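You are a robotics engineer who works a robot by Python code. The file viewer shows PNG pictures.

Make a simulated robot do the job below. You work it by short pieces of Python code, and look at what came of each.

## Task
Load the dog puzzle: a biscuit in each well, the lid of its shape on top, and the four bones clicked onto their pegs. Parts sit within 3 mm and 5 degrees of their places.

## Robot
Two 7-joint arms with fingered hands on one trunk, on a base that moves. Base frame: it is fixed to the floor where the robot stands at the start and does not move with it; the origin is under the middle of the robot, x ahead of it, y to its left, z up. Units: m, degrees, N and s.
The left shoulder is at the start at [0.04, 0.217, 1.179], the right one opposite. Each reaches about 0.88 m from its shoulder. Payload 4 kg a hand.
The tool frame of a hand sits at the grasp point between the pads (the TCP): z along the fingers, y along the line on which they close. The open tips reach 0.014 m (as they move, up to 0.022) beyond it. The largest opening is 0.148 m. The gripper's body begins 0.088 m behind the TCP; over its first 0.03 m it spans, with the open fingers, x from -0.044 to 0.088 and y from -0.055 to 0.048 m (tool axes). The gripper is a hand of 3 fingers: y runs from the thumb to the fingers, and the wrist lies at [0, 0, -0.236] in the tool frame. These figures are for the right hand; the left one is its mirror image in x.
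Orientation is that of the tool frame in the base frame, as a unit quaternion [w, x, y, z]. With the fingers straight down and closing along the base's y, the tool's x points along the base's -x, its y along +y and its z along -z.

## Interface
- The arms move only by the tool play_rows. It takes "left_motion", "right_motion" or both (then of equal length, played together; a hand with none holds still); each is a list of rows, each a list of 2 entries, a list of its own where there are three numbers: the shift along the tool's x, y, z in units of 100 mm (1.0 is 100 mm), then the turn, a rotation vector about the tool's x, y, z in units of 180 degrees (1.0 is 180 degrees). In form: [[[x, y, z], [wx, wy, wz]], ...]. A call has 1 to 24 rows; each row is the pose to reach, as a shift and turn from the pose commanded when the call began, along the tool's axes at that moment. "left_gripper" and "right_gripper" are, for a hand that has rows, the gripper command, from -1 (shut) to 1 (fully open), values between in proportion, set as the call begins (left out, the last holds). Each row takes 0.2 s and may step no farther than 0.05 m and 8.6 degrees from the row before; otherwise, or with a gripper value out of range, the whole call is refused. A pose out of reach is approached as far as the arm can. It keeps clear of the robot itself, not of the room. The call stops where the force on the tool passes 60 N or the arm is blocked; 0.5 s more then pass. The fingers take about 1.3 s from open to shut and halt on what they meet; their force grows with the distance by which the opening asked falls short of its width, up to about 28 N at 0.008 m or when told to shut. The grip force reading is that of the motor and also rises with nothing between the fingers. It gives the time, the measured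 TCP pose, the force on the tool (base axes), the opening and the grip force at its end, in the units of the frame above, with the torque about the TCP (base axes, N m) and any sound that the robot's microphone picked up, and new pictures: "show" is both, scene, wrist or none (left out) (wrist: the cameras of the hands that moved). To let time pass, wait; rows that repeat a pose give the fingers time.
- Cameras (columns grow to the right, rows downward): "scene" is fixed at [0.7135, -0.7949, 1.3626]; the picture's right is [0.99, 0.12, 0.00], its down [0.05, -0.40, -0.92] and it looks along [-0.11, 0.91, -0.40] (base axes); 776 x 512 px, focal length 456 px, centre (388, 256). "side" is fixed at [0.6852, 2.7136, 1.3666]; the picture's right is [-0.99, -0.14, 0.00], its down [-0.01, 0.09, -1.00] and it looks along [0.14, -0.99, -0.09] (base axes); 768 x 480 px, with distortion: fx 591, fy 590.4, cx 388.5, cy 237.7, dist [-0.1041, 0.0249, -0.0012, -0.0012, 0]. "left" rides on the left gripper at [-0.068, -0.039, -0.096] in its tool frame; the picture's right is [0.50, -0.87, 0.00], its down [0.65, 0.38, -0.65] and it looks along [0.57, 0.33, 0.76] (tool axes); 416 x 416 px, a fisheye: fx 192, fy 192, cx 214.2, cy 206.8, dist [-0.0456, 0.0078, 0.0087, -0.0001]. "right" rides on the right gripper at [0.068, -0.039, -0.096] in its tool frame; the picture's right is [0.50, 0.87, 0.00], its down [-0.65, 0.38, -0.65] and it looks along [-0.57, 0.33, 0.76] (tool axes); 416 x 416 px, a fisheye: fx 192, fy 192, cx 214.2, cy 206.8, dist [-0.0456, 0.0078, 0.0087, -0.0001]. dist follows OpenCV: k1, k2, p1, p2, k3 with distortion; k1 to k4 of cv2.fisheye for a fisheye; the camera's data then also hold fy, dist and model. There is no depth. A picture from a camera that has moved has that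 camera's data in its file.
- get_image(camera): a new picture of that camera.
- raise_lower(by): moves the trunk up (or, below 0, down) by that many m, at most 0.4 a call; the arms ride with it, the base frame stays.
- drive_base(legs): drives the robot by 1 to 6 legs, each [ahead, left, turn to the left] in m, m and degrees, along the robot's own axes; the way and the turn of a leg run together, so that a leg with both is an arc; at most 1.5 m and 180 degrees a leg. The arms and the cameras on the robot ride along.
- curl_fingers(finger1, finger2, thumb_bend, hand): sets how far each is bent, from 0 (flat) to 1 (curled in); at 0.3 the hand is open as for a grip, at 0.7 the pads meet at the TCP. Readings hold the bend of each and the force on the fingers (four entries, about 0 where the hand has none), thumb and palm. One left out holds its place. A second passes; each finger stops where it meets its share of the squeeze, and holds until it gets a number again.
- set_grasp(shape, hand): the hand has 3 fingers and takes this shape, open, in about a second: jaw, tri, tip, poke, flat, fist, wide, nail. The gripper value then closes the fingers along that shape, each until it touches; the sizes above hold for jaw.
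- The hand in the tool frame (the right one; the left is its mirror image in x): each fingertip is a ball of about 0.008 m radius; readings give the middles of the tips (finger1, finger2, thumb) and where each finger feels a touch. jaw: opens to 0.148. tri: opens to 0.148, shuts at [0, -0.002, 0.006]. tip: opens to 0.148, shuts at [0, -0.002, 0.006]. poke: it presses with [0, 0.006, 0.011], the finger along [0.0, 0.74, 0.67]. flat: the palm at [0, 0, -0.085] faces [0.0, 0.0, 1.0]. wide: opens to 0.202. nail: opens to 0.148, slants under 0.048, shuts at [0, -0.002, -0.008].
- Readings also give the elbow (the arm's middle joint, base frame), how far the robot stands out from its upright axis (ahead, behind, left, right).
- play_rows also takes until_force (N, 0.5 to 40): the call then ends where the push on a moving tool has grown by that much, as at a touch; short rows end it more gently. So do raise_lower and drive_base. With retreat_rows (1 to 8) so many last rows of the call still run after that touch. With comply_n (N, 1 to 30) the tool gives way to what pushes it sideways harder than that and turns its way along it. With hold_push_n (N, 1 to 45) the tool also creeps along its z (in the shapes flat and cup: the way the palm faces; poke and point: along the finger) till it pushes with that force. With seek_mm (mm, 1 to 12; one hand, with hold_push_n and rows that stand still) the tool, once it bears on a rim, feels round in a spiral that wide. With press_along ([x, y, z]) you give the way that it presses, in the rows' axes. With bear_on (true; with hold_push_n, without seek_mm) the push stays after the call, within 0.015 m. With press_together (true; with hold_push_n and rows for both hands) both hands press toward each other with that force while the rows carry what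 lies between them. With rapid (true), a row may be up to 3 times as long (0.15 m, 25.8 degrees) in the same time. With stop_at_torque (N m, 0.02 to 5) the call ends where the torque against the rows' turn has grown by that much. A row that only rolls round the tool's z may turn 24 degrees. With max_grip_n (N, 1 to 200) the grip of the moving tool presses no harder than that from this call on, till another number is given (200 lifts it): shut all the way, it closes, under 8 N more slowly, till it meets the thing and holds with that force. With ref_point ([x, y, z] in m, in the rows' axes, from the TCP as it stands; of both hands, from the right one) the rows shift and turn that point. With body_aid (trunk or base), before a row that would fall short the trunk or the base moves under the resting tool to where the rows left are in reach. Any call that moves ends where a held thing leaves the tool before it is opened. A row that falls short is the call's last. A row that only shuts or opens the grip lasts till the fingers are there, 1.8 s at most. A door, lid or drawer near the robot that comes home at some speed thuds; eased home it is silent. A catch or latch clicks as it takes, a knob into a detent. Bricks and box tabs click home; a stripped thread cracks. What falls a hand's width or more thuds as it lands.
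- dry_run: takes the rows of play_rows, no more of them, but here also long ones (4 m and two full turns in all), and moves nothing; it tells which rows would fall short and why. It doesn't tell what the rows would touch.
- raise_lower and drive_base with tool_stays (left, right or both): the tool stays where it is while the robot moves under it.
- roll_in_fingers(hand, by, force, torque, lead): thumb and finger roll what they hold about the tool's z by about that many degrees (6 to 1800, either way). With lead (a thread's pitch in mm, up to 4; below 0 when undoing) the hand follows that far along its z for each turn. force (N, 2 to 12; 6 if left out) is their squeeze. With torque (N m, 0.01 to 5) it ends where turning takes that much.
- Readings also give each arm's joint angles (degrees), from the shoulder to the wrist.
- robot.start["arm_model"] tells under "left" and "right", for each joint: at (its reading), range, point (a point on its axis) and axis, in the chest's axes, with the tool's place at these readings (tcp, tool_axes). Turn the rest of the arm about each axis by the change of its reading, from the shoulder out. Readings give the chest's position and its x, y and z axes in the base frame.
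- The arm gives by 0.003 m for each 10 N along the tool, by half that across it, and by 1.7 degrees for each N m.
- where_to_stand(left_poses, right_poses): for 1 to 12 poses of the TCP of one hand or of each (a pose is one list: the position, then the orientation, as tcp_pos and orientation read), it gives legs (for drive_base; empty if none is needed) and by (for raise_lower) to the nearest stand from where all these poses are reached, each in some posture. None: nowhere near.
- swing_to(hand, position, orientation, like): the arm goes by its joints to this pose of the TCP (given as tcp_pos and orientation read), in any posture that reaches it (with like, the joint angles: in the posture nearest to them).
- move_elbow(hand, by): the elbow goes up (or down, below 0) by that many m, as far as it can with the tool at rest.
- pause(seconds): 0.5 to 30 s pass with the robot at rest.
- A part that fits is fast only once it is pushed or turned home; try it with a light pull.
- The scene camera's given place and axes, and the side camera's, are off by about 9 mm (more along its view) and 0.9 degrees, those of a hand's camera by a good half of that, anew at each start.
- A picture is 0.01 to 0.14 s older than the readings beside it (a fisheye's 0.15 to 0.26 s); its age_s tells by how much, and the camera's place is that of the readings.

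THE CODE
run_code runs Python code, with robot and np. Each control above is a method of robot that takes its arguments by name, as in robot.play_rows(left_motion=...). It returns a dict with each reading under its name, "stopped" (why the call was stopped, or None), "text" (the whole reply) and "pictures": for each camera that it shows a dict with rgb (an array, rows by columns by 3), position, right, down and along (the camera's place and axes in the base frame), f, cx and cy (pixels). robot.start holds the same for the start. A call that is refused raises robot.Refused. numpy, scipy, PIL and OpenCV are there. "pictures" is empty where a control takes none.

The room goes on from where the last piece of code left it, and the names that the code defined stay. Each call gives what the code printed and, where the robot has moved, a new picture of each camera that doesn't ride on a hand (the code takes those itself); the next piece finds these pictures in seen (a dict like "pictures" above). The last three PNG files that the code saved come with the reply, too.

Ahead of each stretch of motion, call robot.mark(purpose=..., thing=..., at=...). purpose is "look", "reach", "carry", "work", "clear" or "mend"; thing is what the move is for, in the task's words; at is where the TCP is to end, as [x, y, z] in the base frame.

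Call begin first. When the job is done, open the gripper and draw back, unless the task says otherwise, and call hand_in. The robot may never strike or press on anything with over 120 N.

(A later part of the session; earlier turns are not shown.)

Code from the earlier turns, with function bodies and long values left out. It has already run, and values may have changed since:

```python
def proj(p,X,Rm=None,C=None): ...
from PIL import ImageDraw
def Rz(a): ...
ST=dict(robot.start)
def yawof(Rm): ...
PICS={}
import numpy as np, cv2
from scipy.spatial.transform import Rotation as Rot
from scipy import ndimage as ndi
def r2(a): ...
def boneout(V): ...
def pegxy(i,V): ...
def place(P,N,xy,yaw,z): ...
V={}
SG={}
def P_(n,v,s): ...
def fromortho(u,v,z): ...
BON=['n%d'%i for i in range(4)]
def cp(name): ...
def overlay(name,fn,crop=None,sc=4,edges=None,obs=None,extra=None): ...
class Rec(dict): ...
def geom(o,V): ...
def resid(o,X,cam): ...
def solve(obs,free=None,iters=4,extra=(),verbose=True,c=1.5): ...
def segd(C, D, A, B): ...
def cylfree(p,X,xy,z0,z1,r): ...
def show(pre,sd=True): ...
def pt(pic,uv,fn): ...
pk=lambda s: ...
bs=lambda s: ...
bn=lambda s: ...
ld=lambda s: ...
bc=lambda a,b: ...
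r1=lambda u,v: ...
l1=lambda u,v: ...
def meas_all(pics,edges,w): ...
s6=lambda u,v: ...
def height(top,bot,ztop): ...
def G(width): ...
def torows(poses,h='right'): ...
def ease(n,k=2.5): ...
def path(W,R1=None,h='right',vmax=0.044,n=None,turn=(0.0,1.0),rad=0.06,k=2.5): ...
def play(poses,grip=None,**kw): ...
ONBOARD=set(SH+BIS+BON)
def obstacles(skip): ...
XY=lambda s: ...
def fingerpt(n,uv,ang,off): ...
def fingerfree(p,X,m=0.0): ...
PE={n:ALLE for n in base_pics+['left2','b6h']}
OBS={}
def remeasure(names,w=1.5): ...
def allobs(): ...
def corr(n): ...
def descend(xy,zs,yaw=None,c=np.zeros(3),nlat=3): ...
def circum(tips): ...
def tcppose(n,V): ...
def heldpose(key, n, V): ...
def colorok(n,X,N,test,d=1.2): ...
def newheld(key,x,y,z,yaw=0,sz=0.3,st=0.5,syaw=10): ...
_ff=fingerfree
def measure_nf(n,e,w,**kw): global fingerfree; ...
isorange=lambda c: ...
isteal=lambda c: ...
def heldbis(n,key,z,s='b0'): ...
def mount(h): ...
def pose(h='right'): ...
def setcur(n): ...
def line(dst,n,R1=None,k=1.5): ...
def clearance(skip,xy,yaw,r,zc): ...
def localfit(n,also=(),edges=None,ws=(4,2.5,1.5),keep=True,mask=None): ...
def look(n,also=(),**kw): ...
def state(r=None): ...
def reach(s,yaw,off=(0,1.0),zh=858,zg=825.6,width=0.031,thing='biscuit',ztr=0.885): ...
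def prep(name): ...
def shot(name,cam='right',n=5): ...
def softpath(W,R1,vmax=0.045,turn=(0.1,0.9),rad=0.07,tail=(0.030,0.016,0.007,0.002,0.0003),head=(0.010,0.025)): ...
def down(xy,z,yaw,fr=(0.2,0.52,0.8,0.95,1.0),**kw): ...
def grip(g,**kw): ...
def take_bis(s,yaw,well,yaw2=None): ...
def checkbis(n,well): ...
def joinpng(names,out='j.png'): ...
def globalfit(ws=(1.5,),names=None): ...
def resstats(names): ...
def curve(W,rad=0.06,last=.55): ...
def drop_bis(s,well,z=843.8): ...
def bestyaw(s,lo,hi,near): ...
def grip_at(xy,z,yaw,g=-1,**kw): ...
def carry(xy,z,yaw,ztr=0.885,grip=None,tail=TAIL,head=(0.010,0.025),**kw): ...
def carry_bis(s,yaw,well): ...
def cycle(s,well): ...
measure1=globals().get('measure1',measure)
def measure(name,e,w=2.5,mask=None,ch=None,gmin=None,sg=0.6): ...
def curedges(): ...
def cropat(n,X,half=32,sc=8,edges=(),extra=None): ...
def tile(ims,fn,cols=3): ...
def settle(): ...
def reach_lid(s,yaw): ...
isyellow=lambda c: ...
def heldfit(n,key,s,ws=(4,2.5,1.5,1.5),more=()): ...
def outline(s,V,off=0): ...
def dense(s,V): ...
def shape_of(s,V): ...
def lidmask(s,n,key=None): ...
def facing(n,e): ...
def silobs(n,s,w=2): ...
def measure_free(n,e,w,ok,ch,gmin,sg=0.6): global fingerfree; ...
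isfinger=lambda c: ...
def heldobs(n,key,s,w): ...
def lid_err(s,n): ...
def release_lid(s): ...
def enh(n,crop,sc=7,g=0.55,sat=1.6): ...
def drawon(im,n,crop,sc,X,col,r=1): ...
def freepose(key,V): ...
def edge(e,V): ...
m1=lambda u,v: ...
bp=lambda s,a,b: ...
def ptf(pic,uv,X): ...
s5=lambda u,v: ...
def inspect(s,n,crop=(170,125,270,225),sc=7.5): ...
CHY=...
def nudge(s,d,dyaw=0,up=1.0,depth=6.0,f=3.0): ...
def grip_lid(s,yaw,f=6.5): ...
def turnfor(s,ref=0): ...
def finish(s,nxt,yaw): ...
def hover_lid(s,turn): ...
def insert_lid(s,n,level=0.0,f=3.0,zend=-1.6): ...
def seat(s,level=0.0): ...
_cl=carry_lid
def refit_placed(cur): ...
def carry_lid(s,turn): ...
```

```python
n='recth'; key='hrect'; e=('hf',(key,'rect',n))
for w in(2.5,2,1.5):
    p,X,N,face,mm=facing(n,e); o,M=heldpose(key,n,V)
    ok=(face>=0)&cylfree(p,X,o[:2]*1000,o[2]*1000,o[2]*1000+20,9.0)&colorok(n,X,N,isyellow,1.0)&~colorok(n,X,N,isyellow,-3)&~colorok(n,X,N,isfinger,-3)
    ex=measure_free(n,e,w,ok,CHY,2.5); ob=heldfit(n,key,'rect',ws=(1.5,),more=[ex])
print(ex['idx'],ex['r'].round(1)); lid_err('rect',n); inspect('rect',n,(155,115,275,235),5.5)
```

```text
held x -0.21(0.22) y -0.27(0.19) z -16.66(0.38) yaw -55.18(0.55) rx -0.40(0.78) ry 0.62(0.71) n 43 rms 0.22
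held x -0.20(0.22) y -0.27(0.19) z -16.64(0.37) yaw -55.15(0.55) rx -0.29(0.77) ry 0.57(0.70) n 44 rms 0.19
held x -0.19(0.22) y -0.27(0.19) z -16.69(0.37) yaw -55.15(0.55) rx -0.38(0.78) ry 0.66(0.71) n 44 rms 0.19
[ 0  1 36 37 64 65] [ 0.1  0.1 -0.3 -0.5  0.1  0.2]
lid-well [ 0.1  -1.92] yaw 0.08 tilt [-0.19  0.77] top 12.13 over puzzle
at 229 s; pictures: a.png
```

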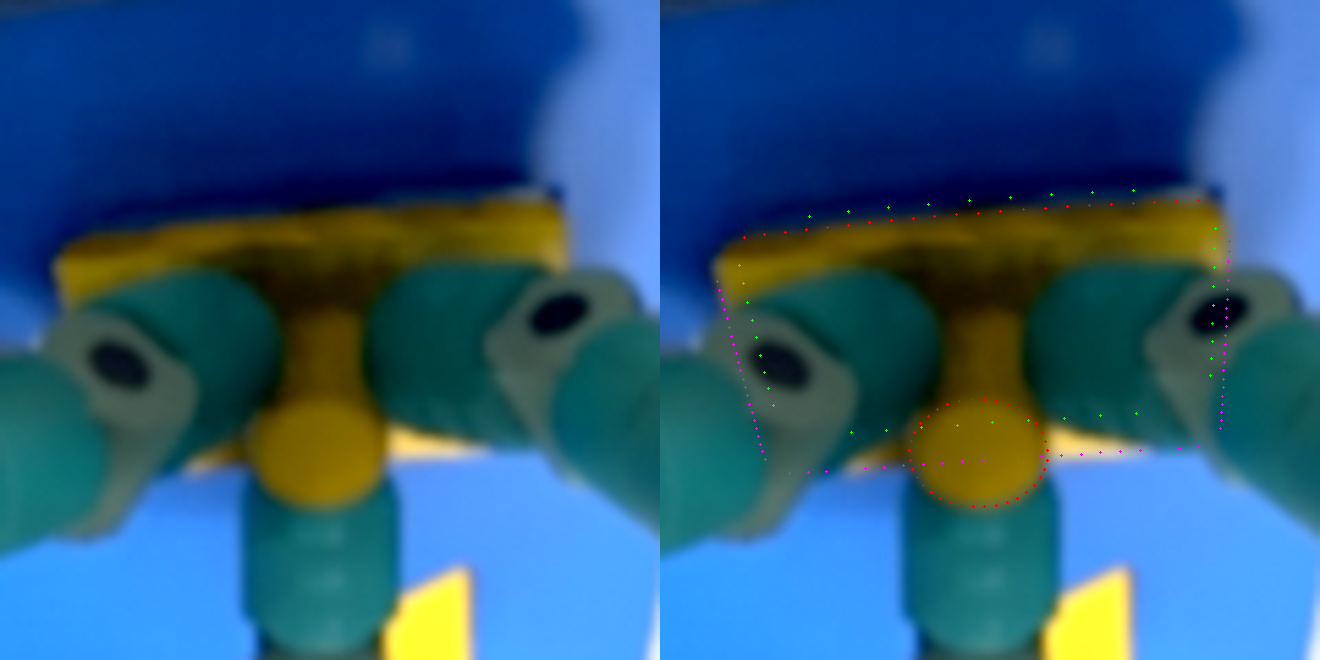

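```python
finish('rect',None,0)
```

```text
lid-well [ 0.1  -1.92] yaw 0.08 tilt [-0.19  0.77] top 12.13 over puzzle
t 231.2 [578.7  96.1 845.8] yaw 60.9 F [0.5, 0.0, 1.7] w 0.013 ff [6.3, 6.2, 5.6] tips [[12.1, 7.6, 5.9], [-11.6, 5.6, 5.4], [0.1, -14.4, 4.4]] q7 103.2 STOP stopped in row 9 (right hand): the force on the tool changed by as much as was asked; the commanded pose now lies on the row's line, as far along as the tool got
    right_touch [[0.0075, 0.0044, 0.0066], [-0.0059, 0.0031, 0.0059], [0.0003, -0.0076, 0.0052]]
recti fit [579.8  95.2 845. ] yaw 60.93 sd [np.float64(0.17), np.float64(0.19), np.float64(0.22)] pic [580.4  96.1 846.1] n 103 rms 0.16
lid top over puzzle 0.29
True
t 232.4 [578.4  96.1 845.5] yaw 60.9 F [-1.3, 0.4, -0.6] w 0.029 ff [0.0, 0.0, 0.0] tips [[19.8, 10.5, 5.5], [-19.9, 10.5, 6.6], [0.4, -21.9, 4.3]] q7 103.2 
    right_mean force [0.05, 0.06, 0.58]
rectr fit [579.6  95.1 844.7] yaw 60.95 sd [np.float64(0.18), np.float64(0.18), np.float64(0.22)] pic [580.1  96.  845.8] n 105 rms 0.15
inrect.x -0.00(1.00)  inrect.y 0.68(0.26)  inrect.yaw 0.30(0.79)  inrect.z -0.07(0.29)
at 232 s; pictures: scene, side, j.png
```

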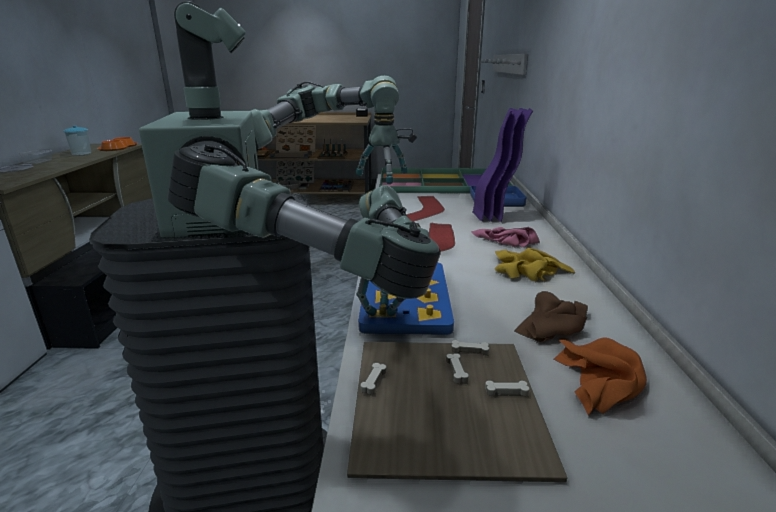

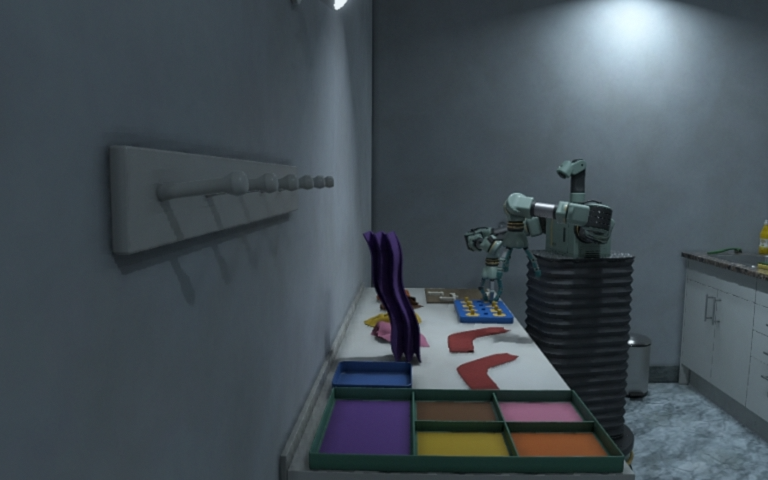

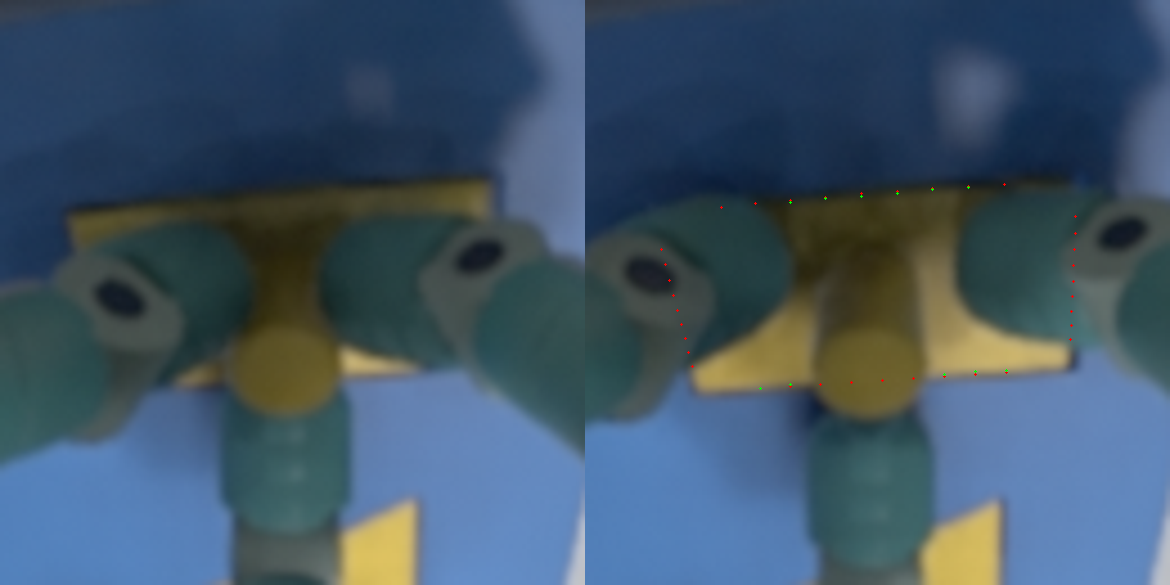

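```python
edge4=globals().get('edge4',edge)
def pegbox(V):
    a,b=V['peg.a'],V['peg.b']; t=np.linspace(-.7,.7,7); u=np.array([-.2,.2])
    P=np.vstack([np.c_[t*a,np.full(7,b)],np.c_[t*a,np.full(7,-b)],np.c_[np.full(2,a),u*b],np.c_[np.full(2,-a),u*b]]); N=np.repeat(np.array([[0,1],[0,-1],[1,0],[-1,0.]]),[7,7,2,2],0)
    return P+[V['peg.u'],V['peg.v']],N
def edge(e,V):
    k,s=e
    if k=='peg': return place(*pegbox(V),pegxy(s,V),V['pz.yaw'],V['pz.z']+V['peg.h'])
    if k=='pegfoot': P,N=pegbox(V); return place(P,-N,pegxy(s,V),V['pz.yaw'],V['pz.z'])
    return edge4(e,V)
for n,v,s_ in[('peg.a',8,2),('peg.b',3,1.5),('peg.h',6,3),('peg.u',0,2),('peg.v',0,2)]: P_(n,v,s_)
cand=[]
for n in OBS:
    if PICS[n]['cam']!='right': continue
    p=cp(n)
    for i in range(4):
        X=edge(('peg',i),V)[0]; uv=proj(p,X); d=np.linalg.norm(X.mean(0)-p['position'])
        if _ff(p,X).all() and np.hypot(*(uv-[214,207]).T).max()<190 and d<0.165: cand.append((d,n,i))
print([(n,i) for d,n,i in cand])
def pegcorners(i):
    a,b=V['peg.a'],V['peg.b']; P=np.array([[a,b],[a,-b],[-a,b],[-a,-b]])+[V['peg.u'],V['peg.v']]
    return np.vstack([place(P,P,pegxy(i,V),V['pz.yaw'],V['pz.z']+h)[0] for h in(0,V['peg.h'])])
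sel=[c for c in cand if c[1] in('wcircr','diah','wdiar','wpentr','wsqr','trih','pentr','whexr')][:12]
def pegtiles():
    ims=[]
    for d,n,i in sel:
        c=np.round(proj(cp(n),pegcorners(i).mean(0))).astype(int); crop=(c[0]-22,c[1]-22,c[0]+22,c[1]+22); im=enh(n,crop,8,sat=1.0,g=.7); X=pegcorners(i)
        drawon(im,n,crop,8,X[:4],(0,255,0),2); drawon(im,n,crop,8,X[4:],(255,0,0),2); ims.append(im)
    tile(ims,'a.png',4)
pegtiles()
```

```text
[('w0h', 0), ('w0r', 0), ('wtrih', 0), ('wtrir', 0), ('wtraph', 0), ('wtrapr', 0), ('wpenth', 0), ('wpenth', 1), ('wpentr', 0), ('wdiah', 1), ('wdiar', 1), ('whexh', 2), ('whexr', 2), ('whexr', 3), ('wsqh', 1), ('wsqh', 2), ('wsqr', 1), ('wsqr', 2), ('wcirch', 2), ('wcirch', 3), ('wcircr', 2), ('wcircr', 3), ('circh', 2), ('circh', 3), ('circi', 2), ('circi', 3), ('circr', 2), ('circr', 3), ('hexh', 2), ('hexi', 2), ('hexi', 3), ('hexr', 2), ('hexr', 3), ('diah', 1), ('diah', 2), ('diai', 1), ('diai', 2), ('diaj78', 1), ('diaj78', 2), ('diar', 1), ('diar', 2), ('sqh', 1), ('sqi', 1), ('sqr', 1), ('penth', 0), ('penti', 0), ('penti', 1), ('pentr', 0), ('pentr', 1), ('trih', 0), ('trih', 1), ('trii', 0), ('trii', 1), ('trir', 0), ('trir', 1)]
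at 232 s; pictures: a.png
```

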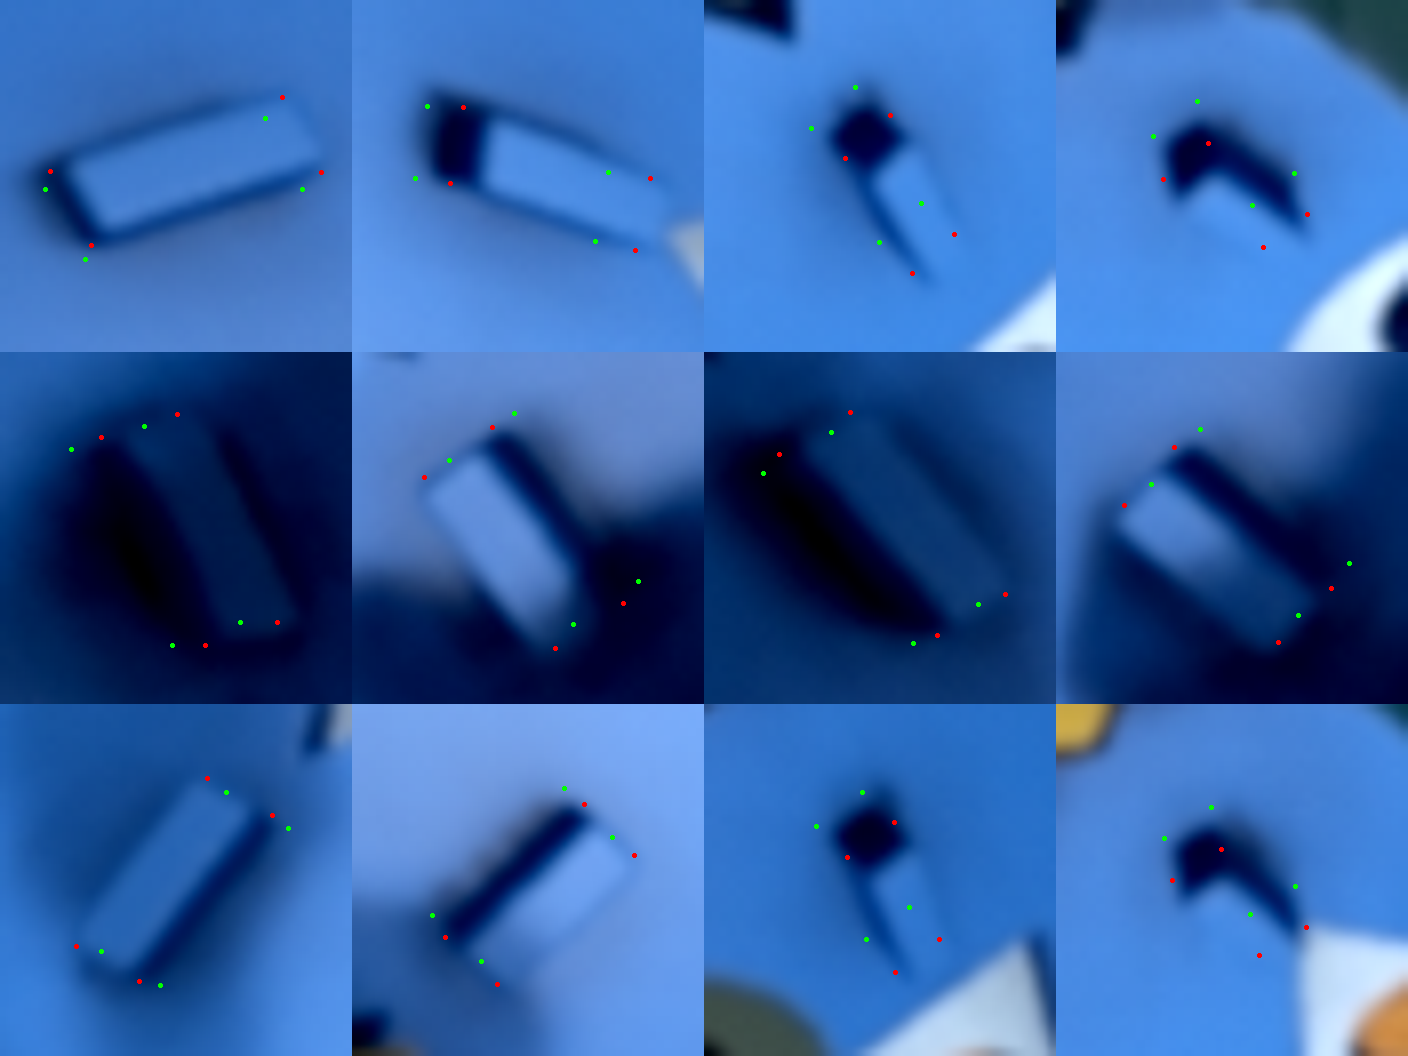

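```python
V['peg.h']=8.5; V['peg.b']=2.3; V['peg.a']=7.5
for w in(2.5,2,1.5):
    ob=[]
    for d,n,i in cand:
        p,X,N,face,mm=facing(n,('peg',i)); ob.append(measure1(n,('peg',i),w,lambda p,X:face<-0.12,[0,.3,.7],3.0))
        ob.append(measure1(n,('peg',i),w,lambda p,X:face>=-0.12,[0,.3,.7],2.0,1.0))
    ob=[o for o in ob if o]; solve(ob,free=lambda k:k.startswith('peg.'),iters=3,verbose=False)
show(['peg']); 
for i in range(4):
    sv={k:V[k] for k in V if k.startswith('peg.')}; solve([o for o in ob if o['e'][1]==i],free=lambda k:k in('peg.u','peg.v'),verbose=False); show(['peg.u','peg.v']); V.update(sv)
sel=sel[::2]+sel[1:4:2]; pegtiles(); show(BON,False)
```

```text
peg.a 7.54(0.06)  peg.b 2.65(0.03)  peg.h 9.11(0.07)  peg.u -0.09(0.06)  peg.v 0.04(0.02)
peg.u -0.01(0.11)  peg.v 0.08(0.05)
peg.u -0.05(0.11)  peg.v 0.08(0.04)
peg.u -0.12(0.09)  peg.v 0.00(0.04)
peg.u -0.24(0.14)  peg.v -0.01(0.06)
n0.x 775.45  n0.y -2.49  n0.yaw -0.52  n1.x 748.05  n1.y -74.48  n1.yaw -76.38  n2.x 836.79  n2.y -123.26  n2.yaw 6.77  n3.x 593.24  n3.y -124.59  n3.yaw 78.32
at 232 s; pictures: a.png
```

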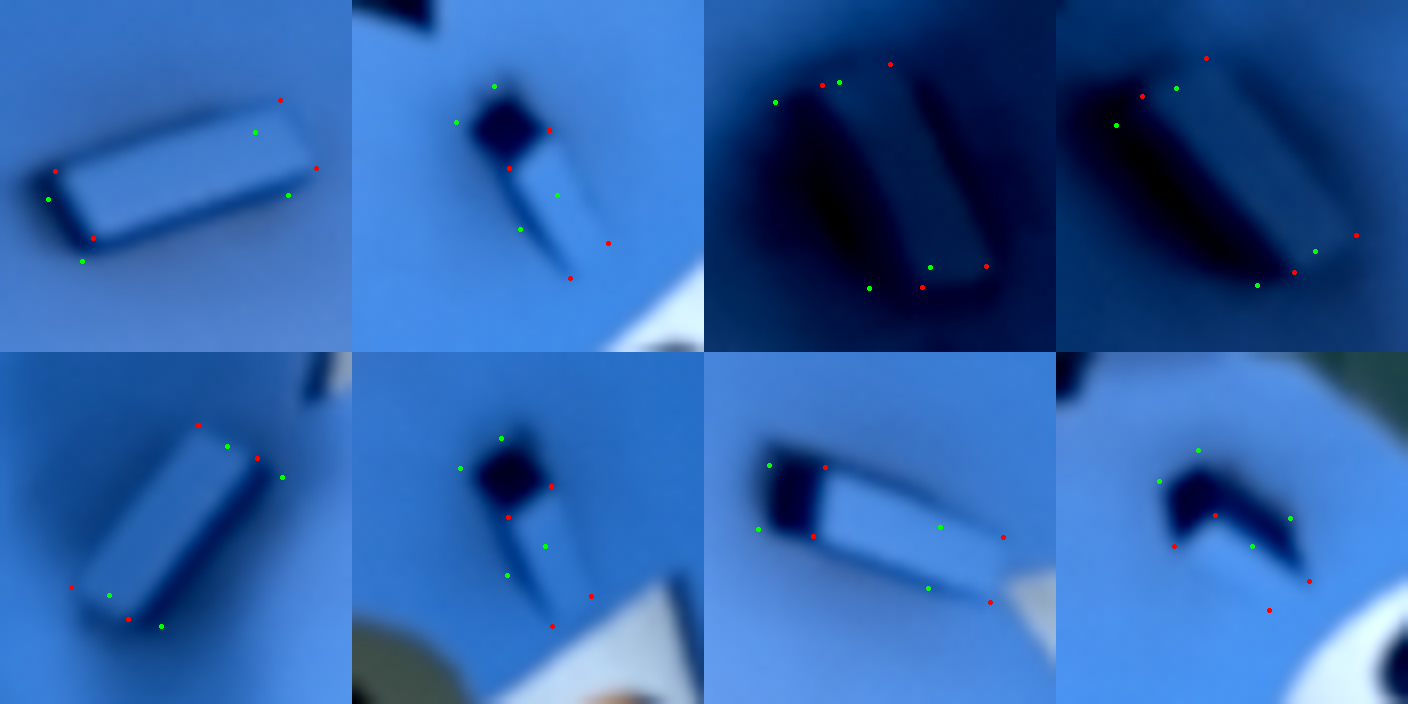

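```python
refit_placed('rectr')
ZB=828.4
def reach_bone(s,yaw,ztr=0.885):
    xy=XY(s)-r2(yaw)@[0,-11.5]
    robot.mark(purpose='reach',thing='bone',at=[*map(float,xy/1000),ZB/1000])
    r=carry(xy,ZB+3,yaw,ztr=ztr,grip=None if ST['right_width']>0.05 else G(0.054),tail=(0.036,0.026,0.016,0.008,0.002))
    if r['stopped']: return False
    settle(); look(s+'d',[s]); show([s+'.']); off=r2(-yaw)@(XY(s)-pose()[0][:2]*1000); print('off in hand',off.round(2))
    overlay(s+'d','c.png',(110,80,320,290),3,edges=curedges()); return np.hypot(*(off-[0,-11.5]))<6
print(reach_bone('n3',78.3))
```

```text
rect(-0.0,0.8,0.3 deg,z -0.1) tri(-0.4,0.1,1.1 deg,z -0.1) sq(0.4,0.1,-0.2 deg,z -0.1) circ(-0.2,0.2,0.0 deg,z -0.1) trap(0.2,-0.1,1.0 deg,z 0.2) pent(-0.2,0.2,-0.2 deg,z -0.3) dia(-0.2,0.3,1.0 deg,z -0.1) hex(0.2,-0.2,-0.1 deg,z -0.0)
rectr fit [579.7  95.1 844.8] yaw 60.96 sd [np.float64(0.17), np.float64(0.14), np.float64(0.2)] pic [580.1  96.  845.8] n 116 rms 0.14
t 235.7 [ 581.3 -120.8  829.7] yaw 78.2 F [0.2, 0.7, 0.2] w 0.0519 ff [0.0, 0.0, 0.0] tips [[30.2, 16.8, 6.3], [-29.9, 17.4, 5.8], [0.0, -34.5, 5.5]] q7 67.8 
n3d fit [ 581.7 -120.8  830.8] yaw 78.20 sd [np.float64(0.11), np.float64(0.25), np.float64(0.25)] pic [ 581.2 -122.1  830.6] n 116 rms 0.28
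n3.x 593.25(0.04)  n3.y -124.70(0.07)  n3.yaw 78.28(0.10)
off in hand [ -1.47 -12.08]
True
at 236 s; pictures: scene, side, c.png
```

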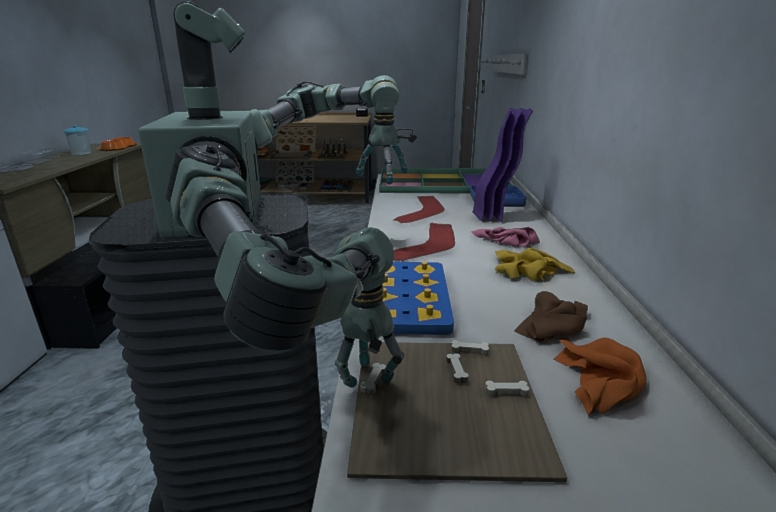

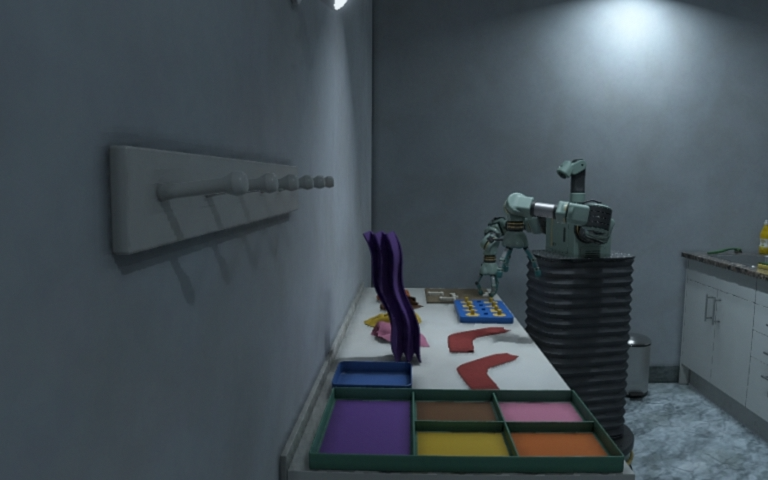

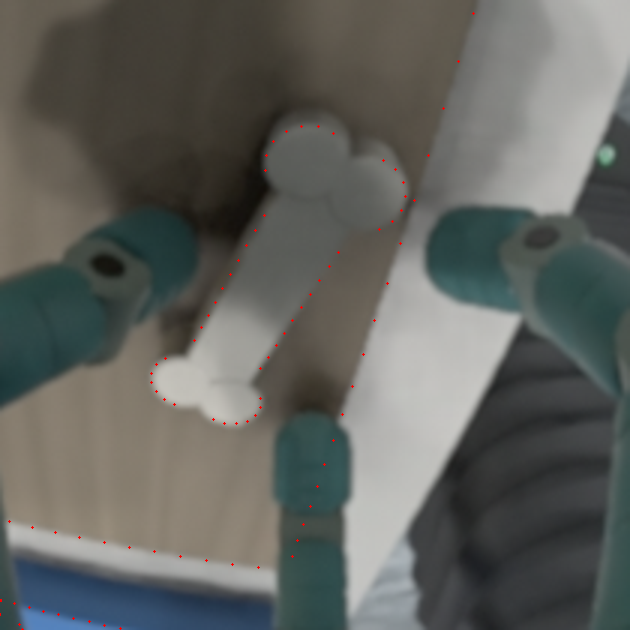

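```python
lib8=r'''
edge5=globals().get('edge5',edge)
def bonedense(V):
    P=[];N=[]
    for sg in(1,-1):
        x=np.linspace(-19,19,20); P.append(np.stack([x,np.full(20,sg*V['bone.w'])],1)); N.append(np.tile([0,sg],(20,1)))
        for e in(1,-1):
            a=np.radians(np.linspace(-20,135,14)); n=np.stack([e*np.cos(a),sg*np.sin(a)],1)
            P.append(n*V['bone.r']+[e*V['bone.cx'],sg*V['bone.cy']]); N.append(n)
    return np.vstack(P),np.vstack(N).astype(float)
def edge(e,V):
    k,s=e
    if k in('bt','bb'):
        key,n=s; o,M=heldpose(key,n,V); P,N=bonedense(V); z=-V['bsil.s'] if k=='bb' else 0
        return o+np.c_[P,np.full(len(P),z)]@M.T/1000, np.c_[N,np.zeros(len(P))]@M.T
    if k=='pbone': return place(*boneout(V),pegxy(s,V)+r2(V['pz.yaw'])@[V['pb%d.x'%s],V['pb%d.y'%s]],V['pz.yaw']+V['pb%d.yaw'%s],V['pz.z']+V['pb%d.z'%s])
    return edge5(e,V)
iswhite=lambda c:((c.max(1)-c.min(1))/(c.max(1)+10)<0.17)&(c[:,1]<1.13*c[:,0])
def boneobs(n,key,w,blue=True):
    out=[]; e=('bt',(key,n)); p,X,N,face,mm=facing(n,e); free=_ff(p,X,-0.002); T=np.cross([0,0,1.],N)
    ok=free&colorok(n,X,N,iswhite,2.0)
    for sh in(-1.5,0,1.5): ok&=~colorok(n,X+T*sh/1000,N,isfinger,-2.0)
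    out.append(measure_free(n,e,w,ok&(face>0.02)&(~colorok(n,X,N,isyellow,-2.0)),[1,0,0],3.0))
    out.append(measure_free(n,e,w,ok&(face>0.02)&(colorok(n,X,N,isyellow,-2.0)),[0,0,1],3.0))
    out.append(measure_free(n,e,w,ok&(face<-0.12),[.5,.5,0],2.5,1.0))
    return [o for o in out if o]
def bonefit(n,key,ws=(4,3,2,1.5)):
    for w in ws:
        ob=boneobs(n,key,w); sd=solve(ob,free=lambda k:k.startswith(key+'.'),iters=2,verbose=False)
    rr=np.concatenate([o['r'] for o in ob]); print('held',' '.join('%s %.2f(%.2f)'%(a,V[key+'.'+a],sd[key+'.'+a]) for a in('x','y','z','yaw','rx','ry')),'n',len(rr),'rms %.2f'%(1.48*np.median(abs(rr))),[(len(o['r']),round(float(o['r'].mean()),2)) for o in ob])
    return ob
def bonemask(n,key):
    def m(p,X):
        o,M=heldpose(key,n,V); C=p['position']; ok=np.ones(len(X),bool)
        for dz in(0,-.007,-.014):
            Q=C+(X-C)*((o[2]+dz-C[2])/(X[:,2]-C[2]))[:,None]; q=abs(((Q-o)@M)[:,:2]*1000); ok&=(q[:,0]>41)|(q[:,1]>17)
        return ok
    return m
def bonepic(n,key,ob,crop=(150,105,280,245),sc=5,fn='a.png',extra=None):
    im=enh(n,crop,sc,g=.65,sat=1.0); im2=im.copy(); drawon(im2,n,crop,sc,edge(('bt',(key,n)),V)[0],(255,0,0))
    if extra is not None: drawon(im2,n,crop,sc,extra,(255,0,255))
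    d=ImageDraw.Draw(im2)
    for o in ob:
        for u,v in (o['uv']-crop[:2]+.5)*sc-.5: d.ellipse([u-1,v-1,u+1,v+1],fill=(0,255,0))
    tile([im,im2],fn,2)
'''
open('lib8.py','w').write(lib8); exec(lib8); P_('bsil.s',13,2)
def grip_bone(s,yaw,f=7.5):
    grip_at(XY(s)-r2(yaw)@[0,-6.6],ZB,yaw,max_grip_n=f,more=5); ONBOARD.discard(s)
    n=s+'g'; shot(n,n=5); prep(n); localfit(n,mask=lambda p,X:cylfree(p,X,XY(s),812,826,44))
    T,Rt=pose(); y=yawof(Rt); key='h'+s
    newheld(key,0,-4.7,V['bd.z']+V['bone.h']-T[2]*1000,V[s+'.yaw']-y,sz=0.5,st=1.0,syaw=3); print('expected z %.2f'%V[key+'.z'])
    ob=bonefit(n,key); bonepic(n,key,ob); return min(ST['right_finger forces'][i] for i in(0,1,4))>1
print(grip_bone('n3',78.3))
```

```text
t 238.1 [ 586.3 -123.8  828.1] yaw 78.2 F [0.5, 0.2, -1.3] w 0.0195 ff [3.1, 3.2, 6.5] tips [[9.6, 7.5, 4.3], [-8.9, 8.3, 4.1], [0.1, -19.8, 5.7]] q7 66.8 
    right_mean force [-0.02, -0.1, 0.13]
    right_touch [[0.0101, 0.0012, 0.0045], [-0.0086, 0.0012, 0.0048], [0.0002, -0.0148, 0.0055]]
n3g fit [ 586.4 -123.8  828.7] yaw 78.22 sd [np.float64(0.2), np.float64(0.43), np.float64(0.28)] pic [ 585.3 -123.8  828. ] n 76 rms 0.21
expected z -3.80
held x 0.12(0.24) y -6.28(0.19) z -3.44(0.43) yaw 0.73(0.39) rx -0.10(0.78) ry -1.06(0.52) n 42 rms 0.20 [(18, -0.07), (24, -0.1)]
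True
at 238 s; pictures: scene, side, a.png
```

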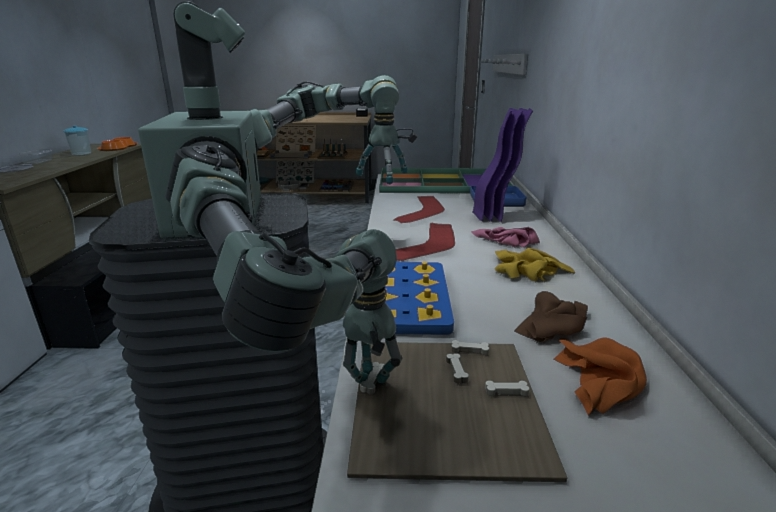

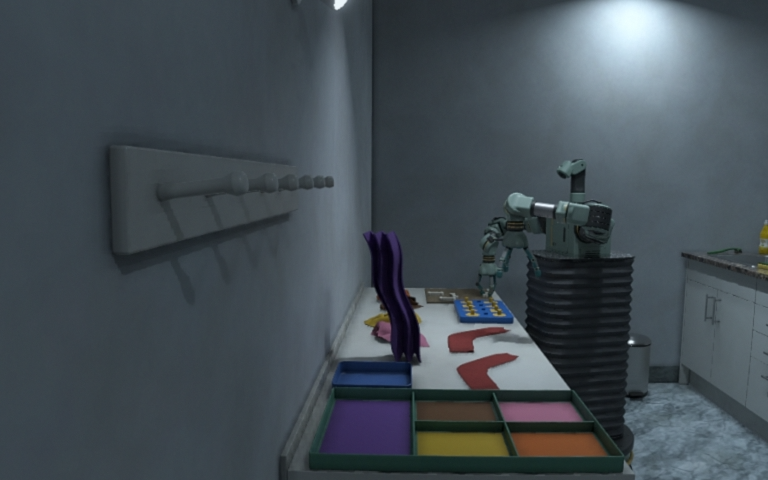

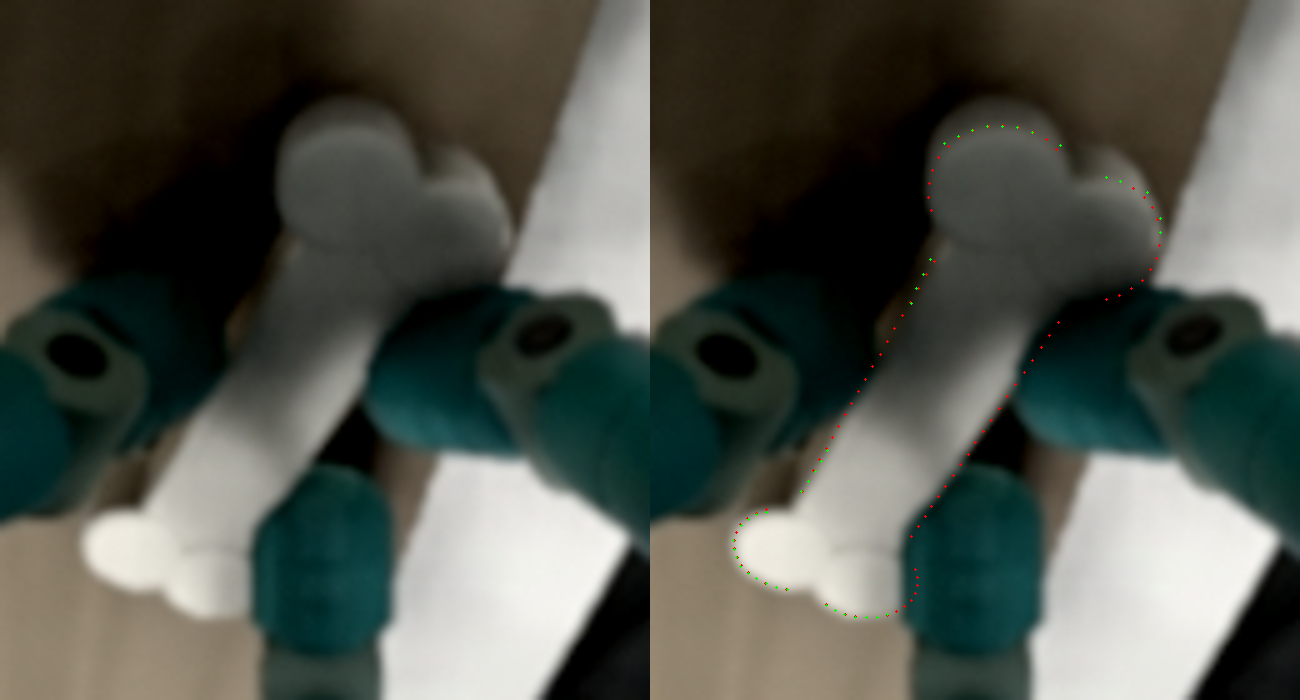

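```python
PLACEDB=set()
_ce=globals().get('_ce',curedges)
def curedges(): return _ce()+[('pbone',i) for i in PLACEDB]
def bone_err(s,i,n):
    o,M=heldpose('h'+s,n,V); b=o+M@[0,0,-0.0135]; d=b[:2]*1000-pegxy(i,V); y=np.degrees(np.arctan2(M[1,0],M[0,0]))-V['pz.yaw']; y=(y+90)%180-90
    print('bone-peg',d.round(2),'yaw %.2f'%y,'tilt',np.degrees(M[:2,2]).round(2),'top %.2f over puzzle'%(o[2]*1000-V['pz.z'])); return d,y,b,M
def hover_bone(s,i):
    key='h'+s; yaw=V['pz.yaw']-V[key+'.yaw']; xy=pegxy(i,V)-r2(yaw)@XY(key)
    robot.mark(purpose='carry',thing='bone',at=[*map(float,xy/1000),0.846])
    r=carry(xy,861.5,yaw,ztr=0.887,head=(0.006,0.016,0.03),tail=(0.036,0.025,0.015,0.007,0.002))
    if r['stopped']: return False
    settle(); n=s+'h'; shot(n,n=8); prep(n); SG[key+'.z']=(V[key+'.z'],0.6); SG[key+'.rx']=SG[key+'.ry']=(0,2.0)
    localfit(n,mask=bonemask(n,key)); ob=bonefit(n,key); bone_err(s,i,n); bonepic(n,key,ob,extra=pegcorners(i)); return True
print(hover_bone('n3',3)); overlay('n3h','b.png',(10,0,416,340),1.8,edges=[],obs=OBS['n3h'])
```

```text
t 242.9 [606.4 349.8 859.9] yaw 5.0 F [0.3, -0.4, -0.5] w 0.0191 ff [3.9, 5.1, 8.8] tips [[7.2, 5.8, 4.0], [-9.6, 6.1, 3.5], [0.2, -21.4, 6.5]] q7 143.4 
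    right_touch [[0.0081, -0.0008, 0.0042], [-0.0091, -0.0002, 0.0046], [-0.0001, -0.0156, 0.0062]]
n3h fit [606.6 350.1 861.6] yaw 5.14 sd [np.float64(0.12), np.float64(0.1), np.float64(0.14)] pic [607.7 351.  862.5] n 150 rms 0.28
held x 0.18(0.26) y -7.73(0.26) z -3.04(0.50) yaw -1.79(0.54) rx -0.70(1.31) ry 1.01(0.63) n 39 rms 0.62 [(8, -0.4), (10, 0.2), (21, -0.27)]
bone-peg [-1.14 -2.07] yaw -2.39 tilt [0.65 0.73] top 30.45 over puzzle
True
at 243 s; pictures: scene, side, a.png, b.png
```

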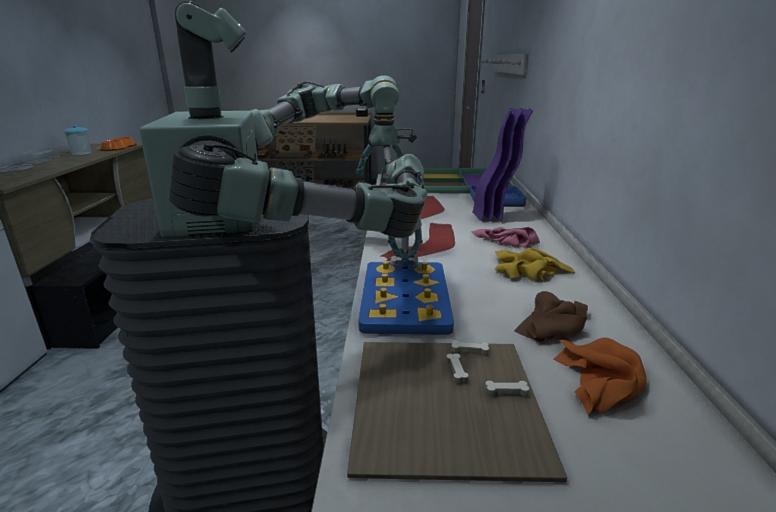

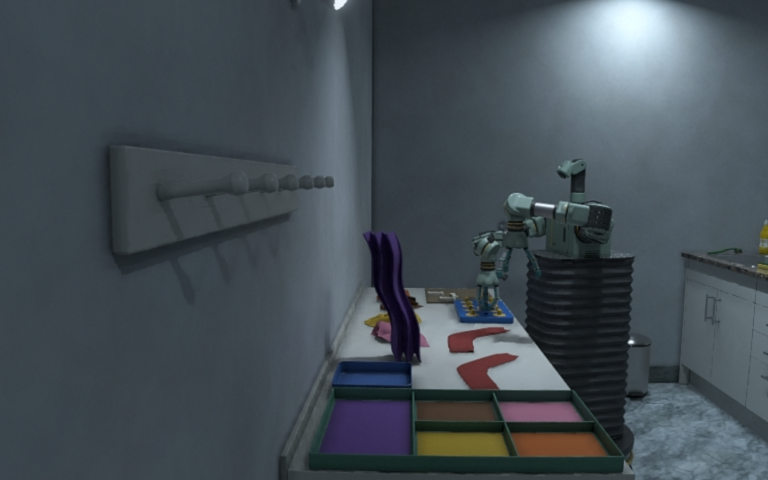

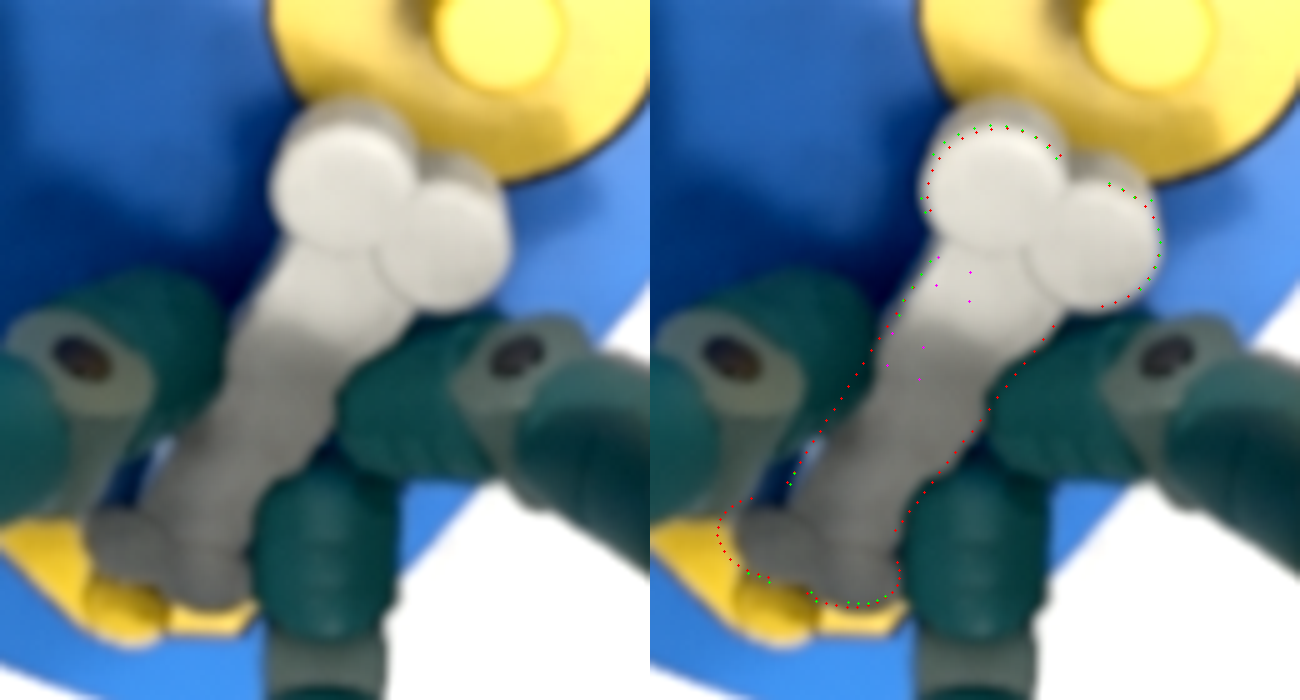

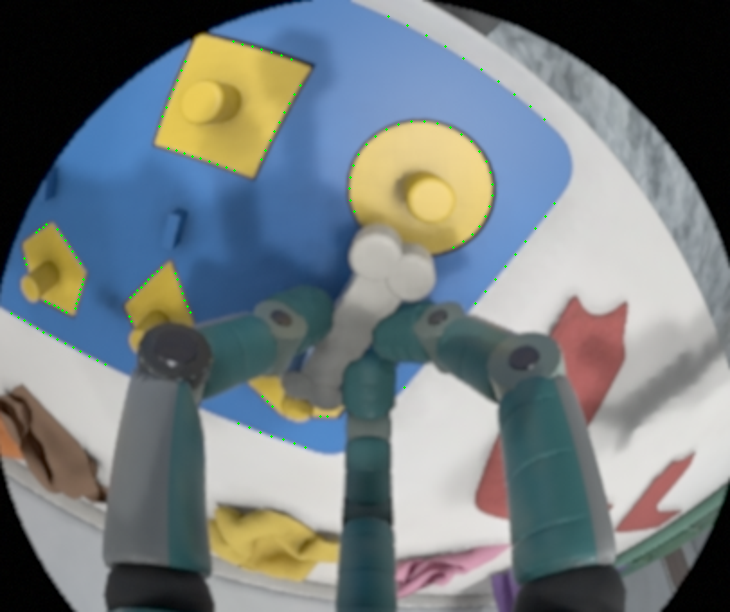

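```python
lib9=r'''
def measure_ad(n,e,w,ok,sg=0.6,cmin=9,d=2.6):
    p=cp(n); X,N=edge(e,V); uv=proj(p,X); T=np.cross([0,0,1.],N); t=proj(p,X+T*1e-4)-uv; nn=np.c_[t[:,1],-t[:,0]]; nn/=np.linalg.norm(nn,axis=1,keepdims=True)
    nn*=np.sign((nn*(proj(p,X+N*1e-4)-uv)).sum(1))[:,None]; tt=np.c_[-nn[:,1],nn[:,0]]; s_=np.arange(-w-d,w+d+.01,.25); im=PICS[n]['rgb']; prof=0
    if 'spl' not in PICS[n]: PICS[n]['spl']=[ndi.spline_filter(im[...,c].astype(float),3) for c in range(3)]
    for dt in(-.8,0,.8):
        Q=uv[:,None]+s_[None,:,None]*nn[:,None]+dt*tt[:,None]; prof=prof+np.stack([ndi.map_coordinates(PICS[n]['spl'][c],[Q[...,1],Q[...,0]],order=3,mode='nearest',prefilter=False) for c in range(3)],-1)/3
    Gv=ndi.gaussian_filter1d(prof,2.4,axis=1,order=1,mode='nearest')*4; Gm=np.linalg.norm(Gv,axis=2); k=int(round(d*4)); I=np.arange(len(X))
    j=(Gm*np.exp(-(s_/(1.5*w))**2/2))[:,k:-k].argmax(1)+k
    for it in range(3): j=np.clip(j+(Gm[I,j+1]>Gm[I,j])-(Gm[I,j-1]>Gm[I,j])*1,k,len(s_)-k-1)
    g0,g1,g2=Gm[I,j-1],Gm[I,j],Gm[I,j+1]; off=s_[j]+.125*(g0-g2)/(g0-2*g1+g2-1e-9); cin,cout=prof[I,j-k],prof[I,j+k]
    ok=ok&(g1>=g0)&(g1>=g2)&(np.linalg.norm(cin-cout,axis=1)>cmin)&iswhite(cin)&~isfinger(cout)
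    if ok.sum()<2: return None
    return dict(pic=n,e=e,idx=np.where(ok)[0],uv=(uv+off[:,None]*nn)[ok],n=nn[ok],sg=sg)
edge6=globals().get('edge6',edge)
def bonepose(s,V):
    if isinstance(s,tuple): return heldpose(s[0],s[1],V)
    if isinstance(s,int): return np.r_[pegxy(s,V)+r2(V['pz.yaw'])@[V['pb%d.x'%s],V['pb%d.y'%s]],V['pz.z']+V['pb%d.z'%s]]/1000,Rot.from_euler('zyx',[V['pz.yaw']+V['pb%d.yaw'%s],V['pb%d.ry'%s],V['pb%d.rx'%s]],degrees=True).as_matrix()
    return np.array([V[s+'.x'],V[s+'.y'],V['bd.z']+V['bone.h']])/1000,Rz(V[s+'.yaw'])
def bonepts(V):
    P=[];N=[];Z=[]
    for sg in(1,-1):
        x=np.linspace(-18,18,16); P.append(np.stack([x,np.full(16,sg*V['B.w'])],1)); N.append(np.tile([0,sg],(16,1))); Z.append(np.full(16,V['B.dz']))
        for e in(1,-1):
            a=np.radians(np.linspace(-25,140,16)); n=np.stack([e*np.cos(a),sg*np.sin(a)],1)
            P.append(n*V['B.r']+[e*V['B.cx'],sg*V['B.cy']]); N.append(n); Z.append(np.full(16,V['B.z']))
    return np.vstack(P),np.vstack(N).astype(float),np.concatenate(Z)
def edge(e,V):
    k,s=e
    if k in('bt','bb'):
        o,M=bonepose(s,V); P,N,Z=bonepts(V)
        if k=='bb': Z=np.full(len(P),-V['B.s'])
        return o+np.c_[P,Z]@M.T/1000, np.c_[N,np.zeros(len(P))]@M.T
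    return edge6(e,V)
def insidebone(s,p,X,zs,m):
    o,M=bonepose(s,V); C=(p['position']-o)@M*1000; Y=(X-o)@M*1000; hit=np.zeros(len(X),bool)
    for z in zs:
        q=abs((C+(Y-C)*((z-C[2])/(Y[:,2]-C[2]))[:,None])[:,:2]); d=np.minimum(np.maximum(q[:,1]-V['B.w'],q[:,0]-V['B.cx']),np.hypot(q[:,0]-V['B.cx'],q[:,1]-V['B.cy'])-V['B.r']); hit|=d<m
    return hit
def boneobs2(n,s,w,bottom=True):
    out=[]; e=('bt',s); p,X,N,face,mm=facing(n,e); free=_ff(p,X,-0.0015); Xb=edge(('bb',s),V)[0]
    uv,ub=proj(p,X),proj(p,Xb); t=proj(p,X+np.cross([0,0,1.],N)*1e-4)-uv; t/=np.linalg.norm(t,axis=1,keepdims=True); d=ub-uv; sep=abs(d[:,0]*t[:,1]-d[:,1]*t[:,0])
    out.append(measure_ad(n,e,w,free&(face>0)&~insidebone(s,p,X+N*0.0015,[-3,-7,-12],0)))
    out.append(measure_ad(n,e,min(w,2),free&(face<0)&(sep>4),sg=0.8))
    if bottom: out.append(measure_ad(n,('bb',s),min(w,2),_ff(p,Xb,-0.0015)&(face<0)&(sep>4)&~insidebone(s,p,Xb+N*0.001,[0,-4,-8],0),sg=0.8))
    return [o for o in out if o]
def boneobs(n,key,w): return boneobs2(n,(key,n),w)
'''
open('lib9.py','w').write(lib9); exec(lib9)
for n_,v,s_ in[('B.w',8.25,1),('B.dz',0,1.5),('B.r',8.0,1),('B.cx',29.9,1),('B.cy',5.9,1),('B.z',0,1e-3),('B.s',13,2)]: P_(n_,v,s_)
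stat=[(n,s) for n in OBS if PICS[n]['cam']=='right' for s in BON if ('bone',s) in PE[n] and np.linalg.norm(cp(n)['position']*1000-[*XY(s),825])<175]
print(len(stat))
for w in(2,1.5):
    ob=[o for n,s in stat for o in boneobs2(n,s,w)]; solve(ob,free=lambda k:k.startswith('B.'),iters=3,verbose=False); show(['B.'])
print('rms',1.48*np.median(abs(np.concatenate([o['r'] for o in ob]))))
V['hn3.yaw']=0; V['hn3.y']=-7.3
ob=bonefit('n3h','hn3',ws=(4,3,2,1.5,1.5)); bone_err('n3',3,'n3h'); bonepic('n3h','hn3',ob,extra=edge(('bb',('hn3','n3h')),V)[0][::2])
```

```text
44
B.w 8.01(0.03)  B.dz -0.01(0.05)  B.r 7.73(0.04)  B.cx 29.96(0.04)  B.cy 5.95(0.05)  B.z -0.00(0.00)  B.s 12.37(0.12)
B.w 8.01(0.03)  B.dz -0.01(0.05)  B.r 7.71(0.04)  B.cx 29.96(0.04)  B.cy 5.95(0.05)  B.z 0.00(0.00)  B.s 12.30(0.12)
rms 0.2476791918263494
held x 0.17(0.18) y -6.88(0.20) z -2.77(0.39) yaw 0.41(0.30) rx 1.78(1.13) ry 0.87(0.45) n 52 rms 0.36 [(29, -0.23), (14, -0.21), (9, 0.03)]
bone-peg [-1.25 -0.65] yaw -0.15 tilt [ 0.73 -1.75] top 30.72 over puzzle
at 243 s; pictures: a.png
```

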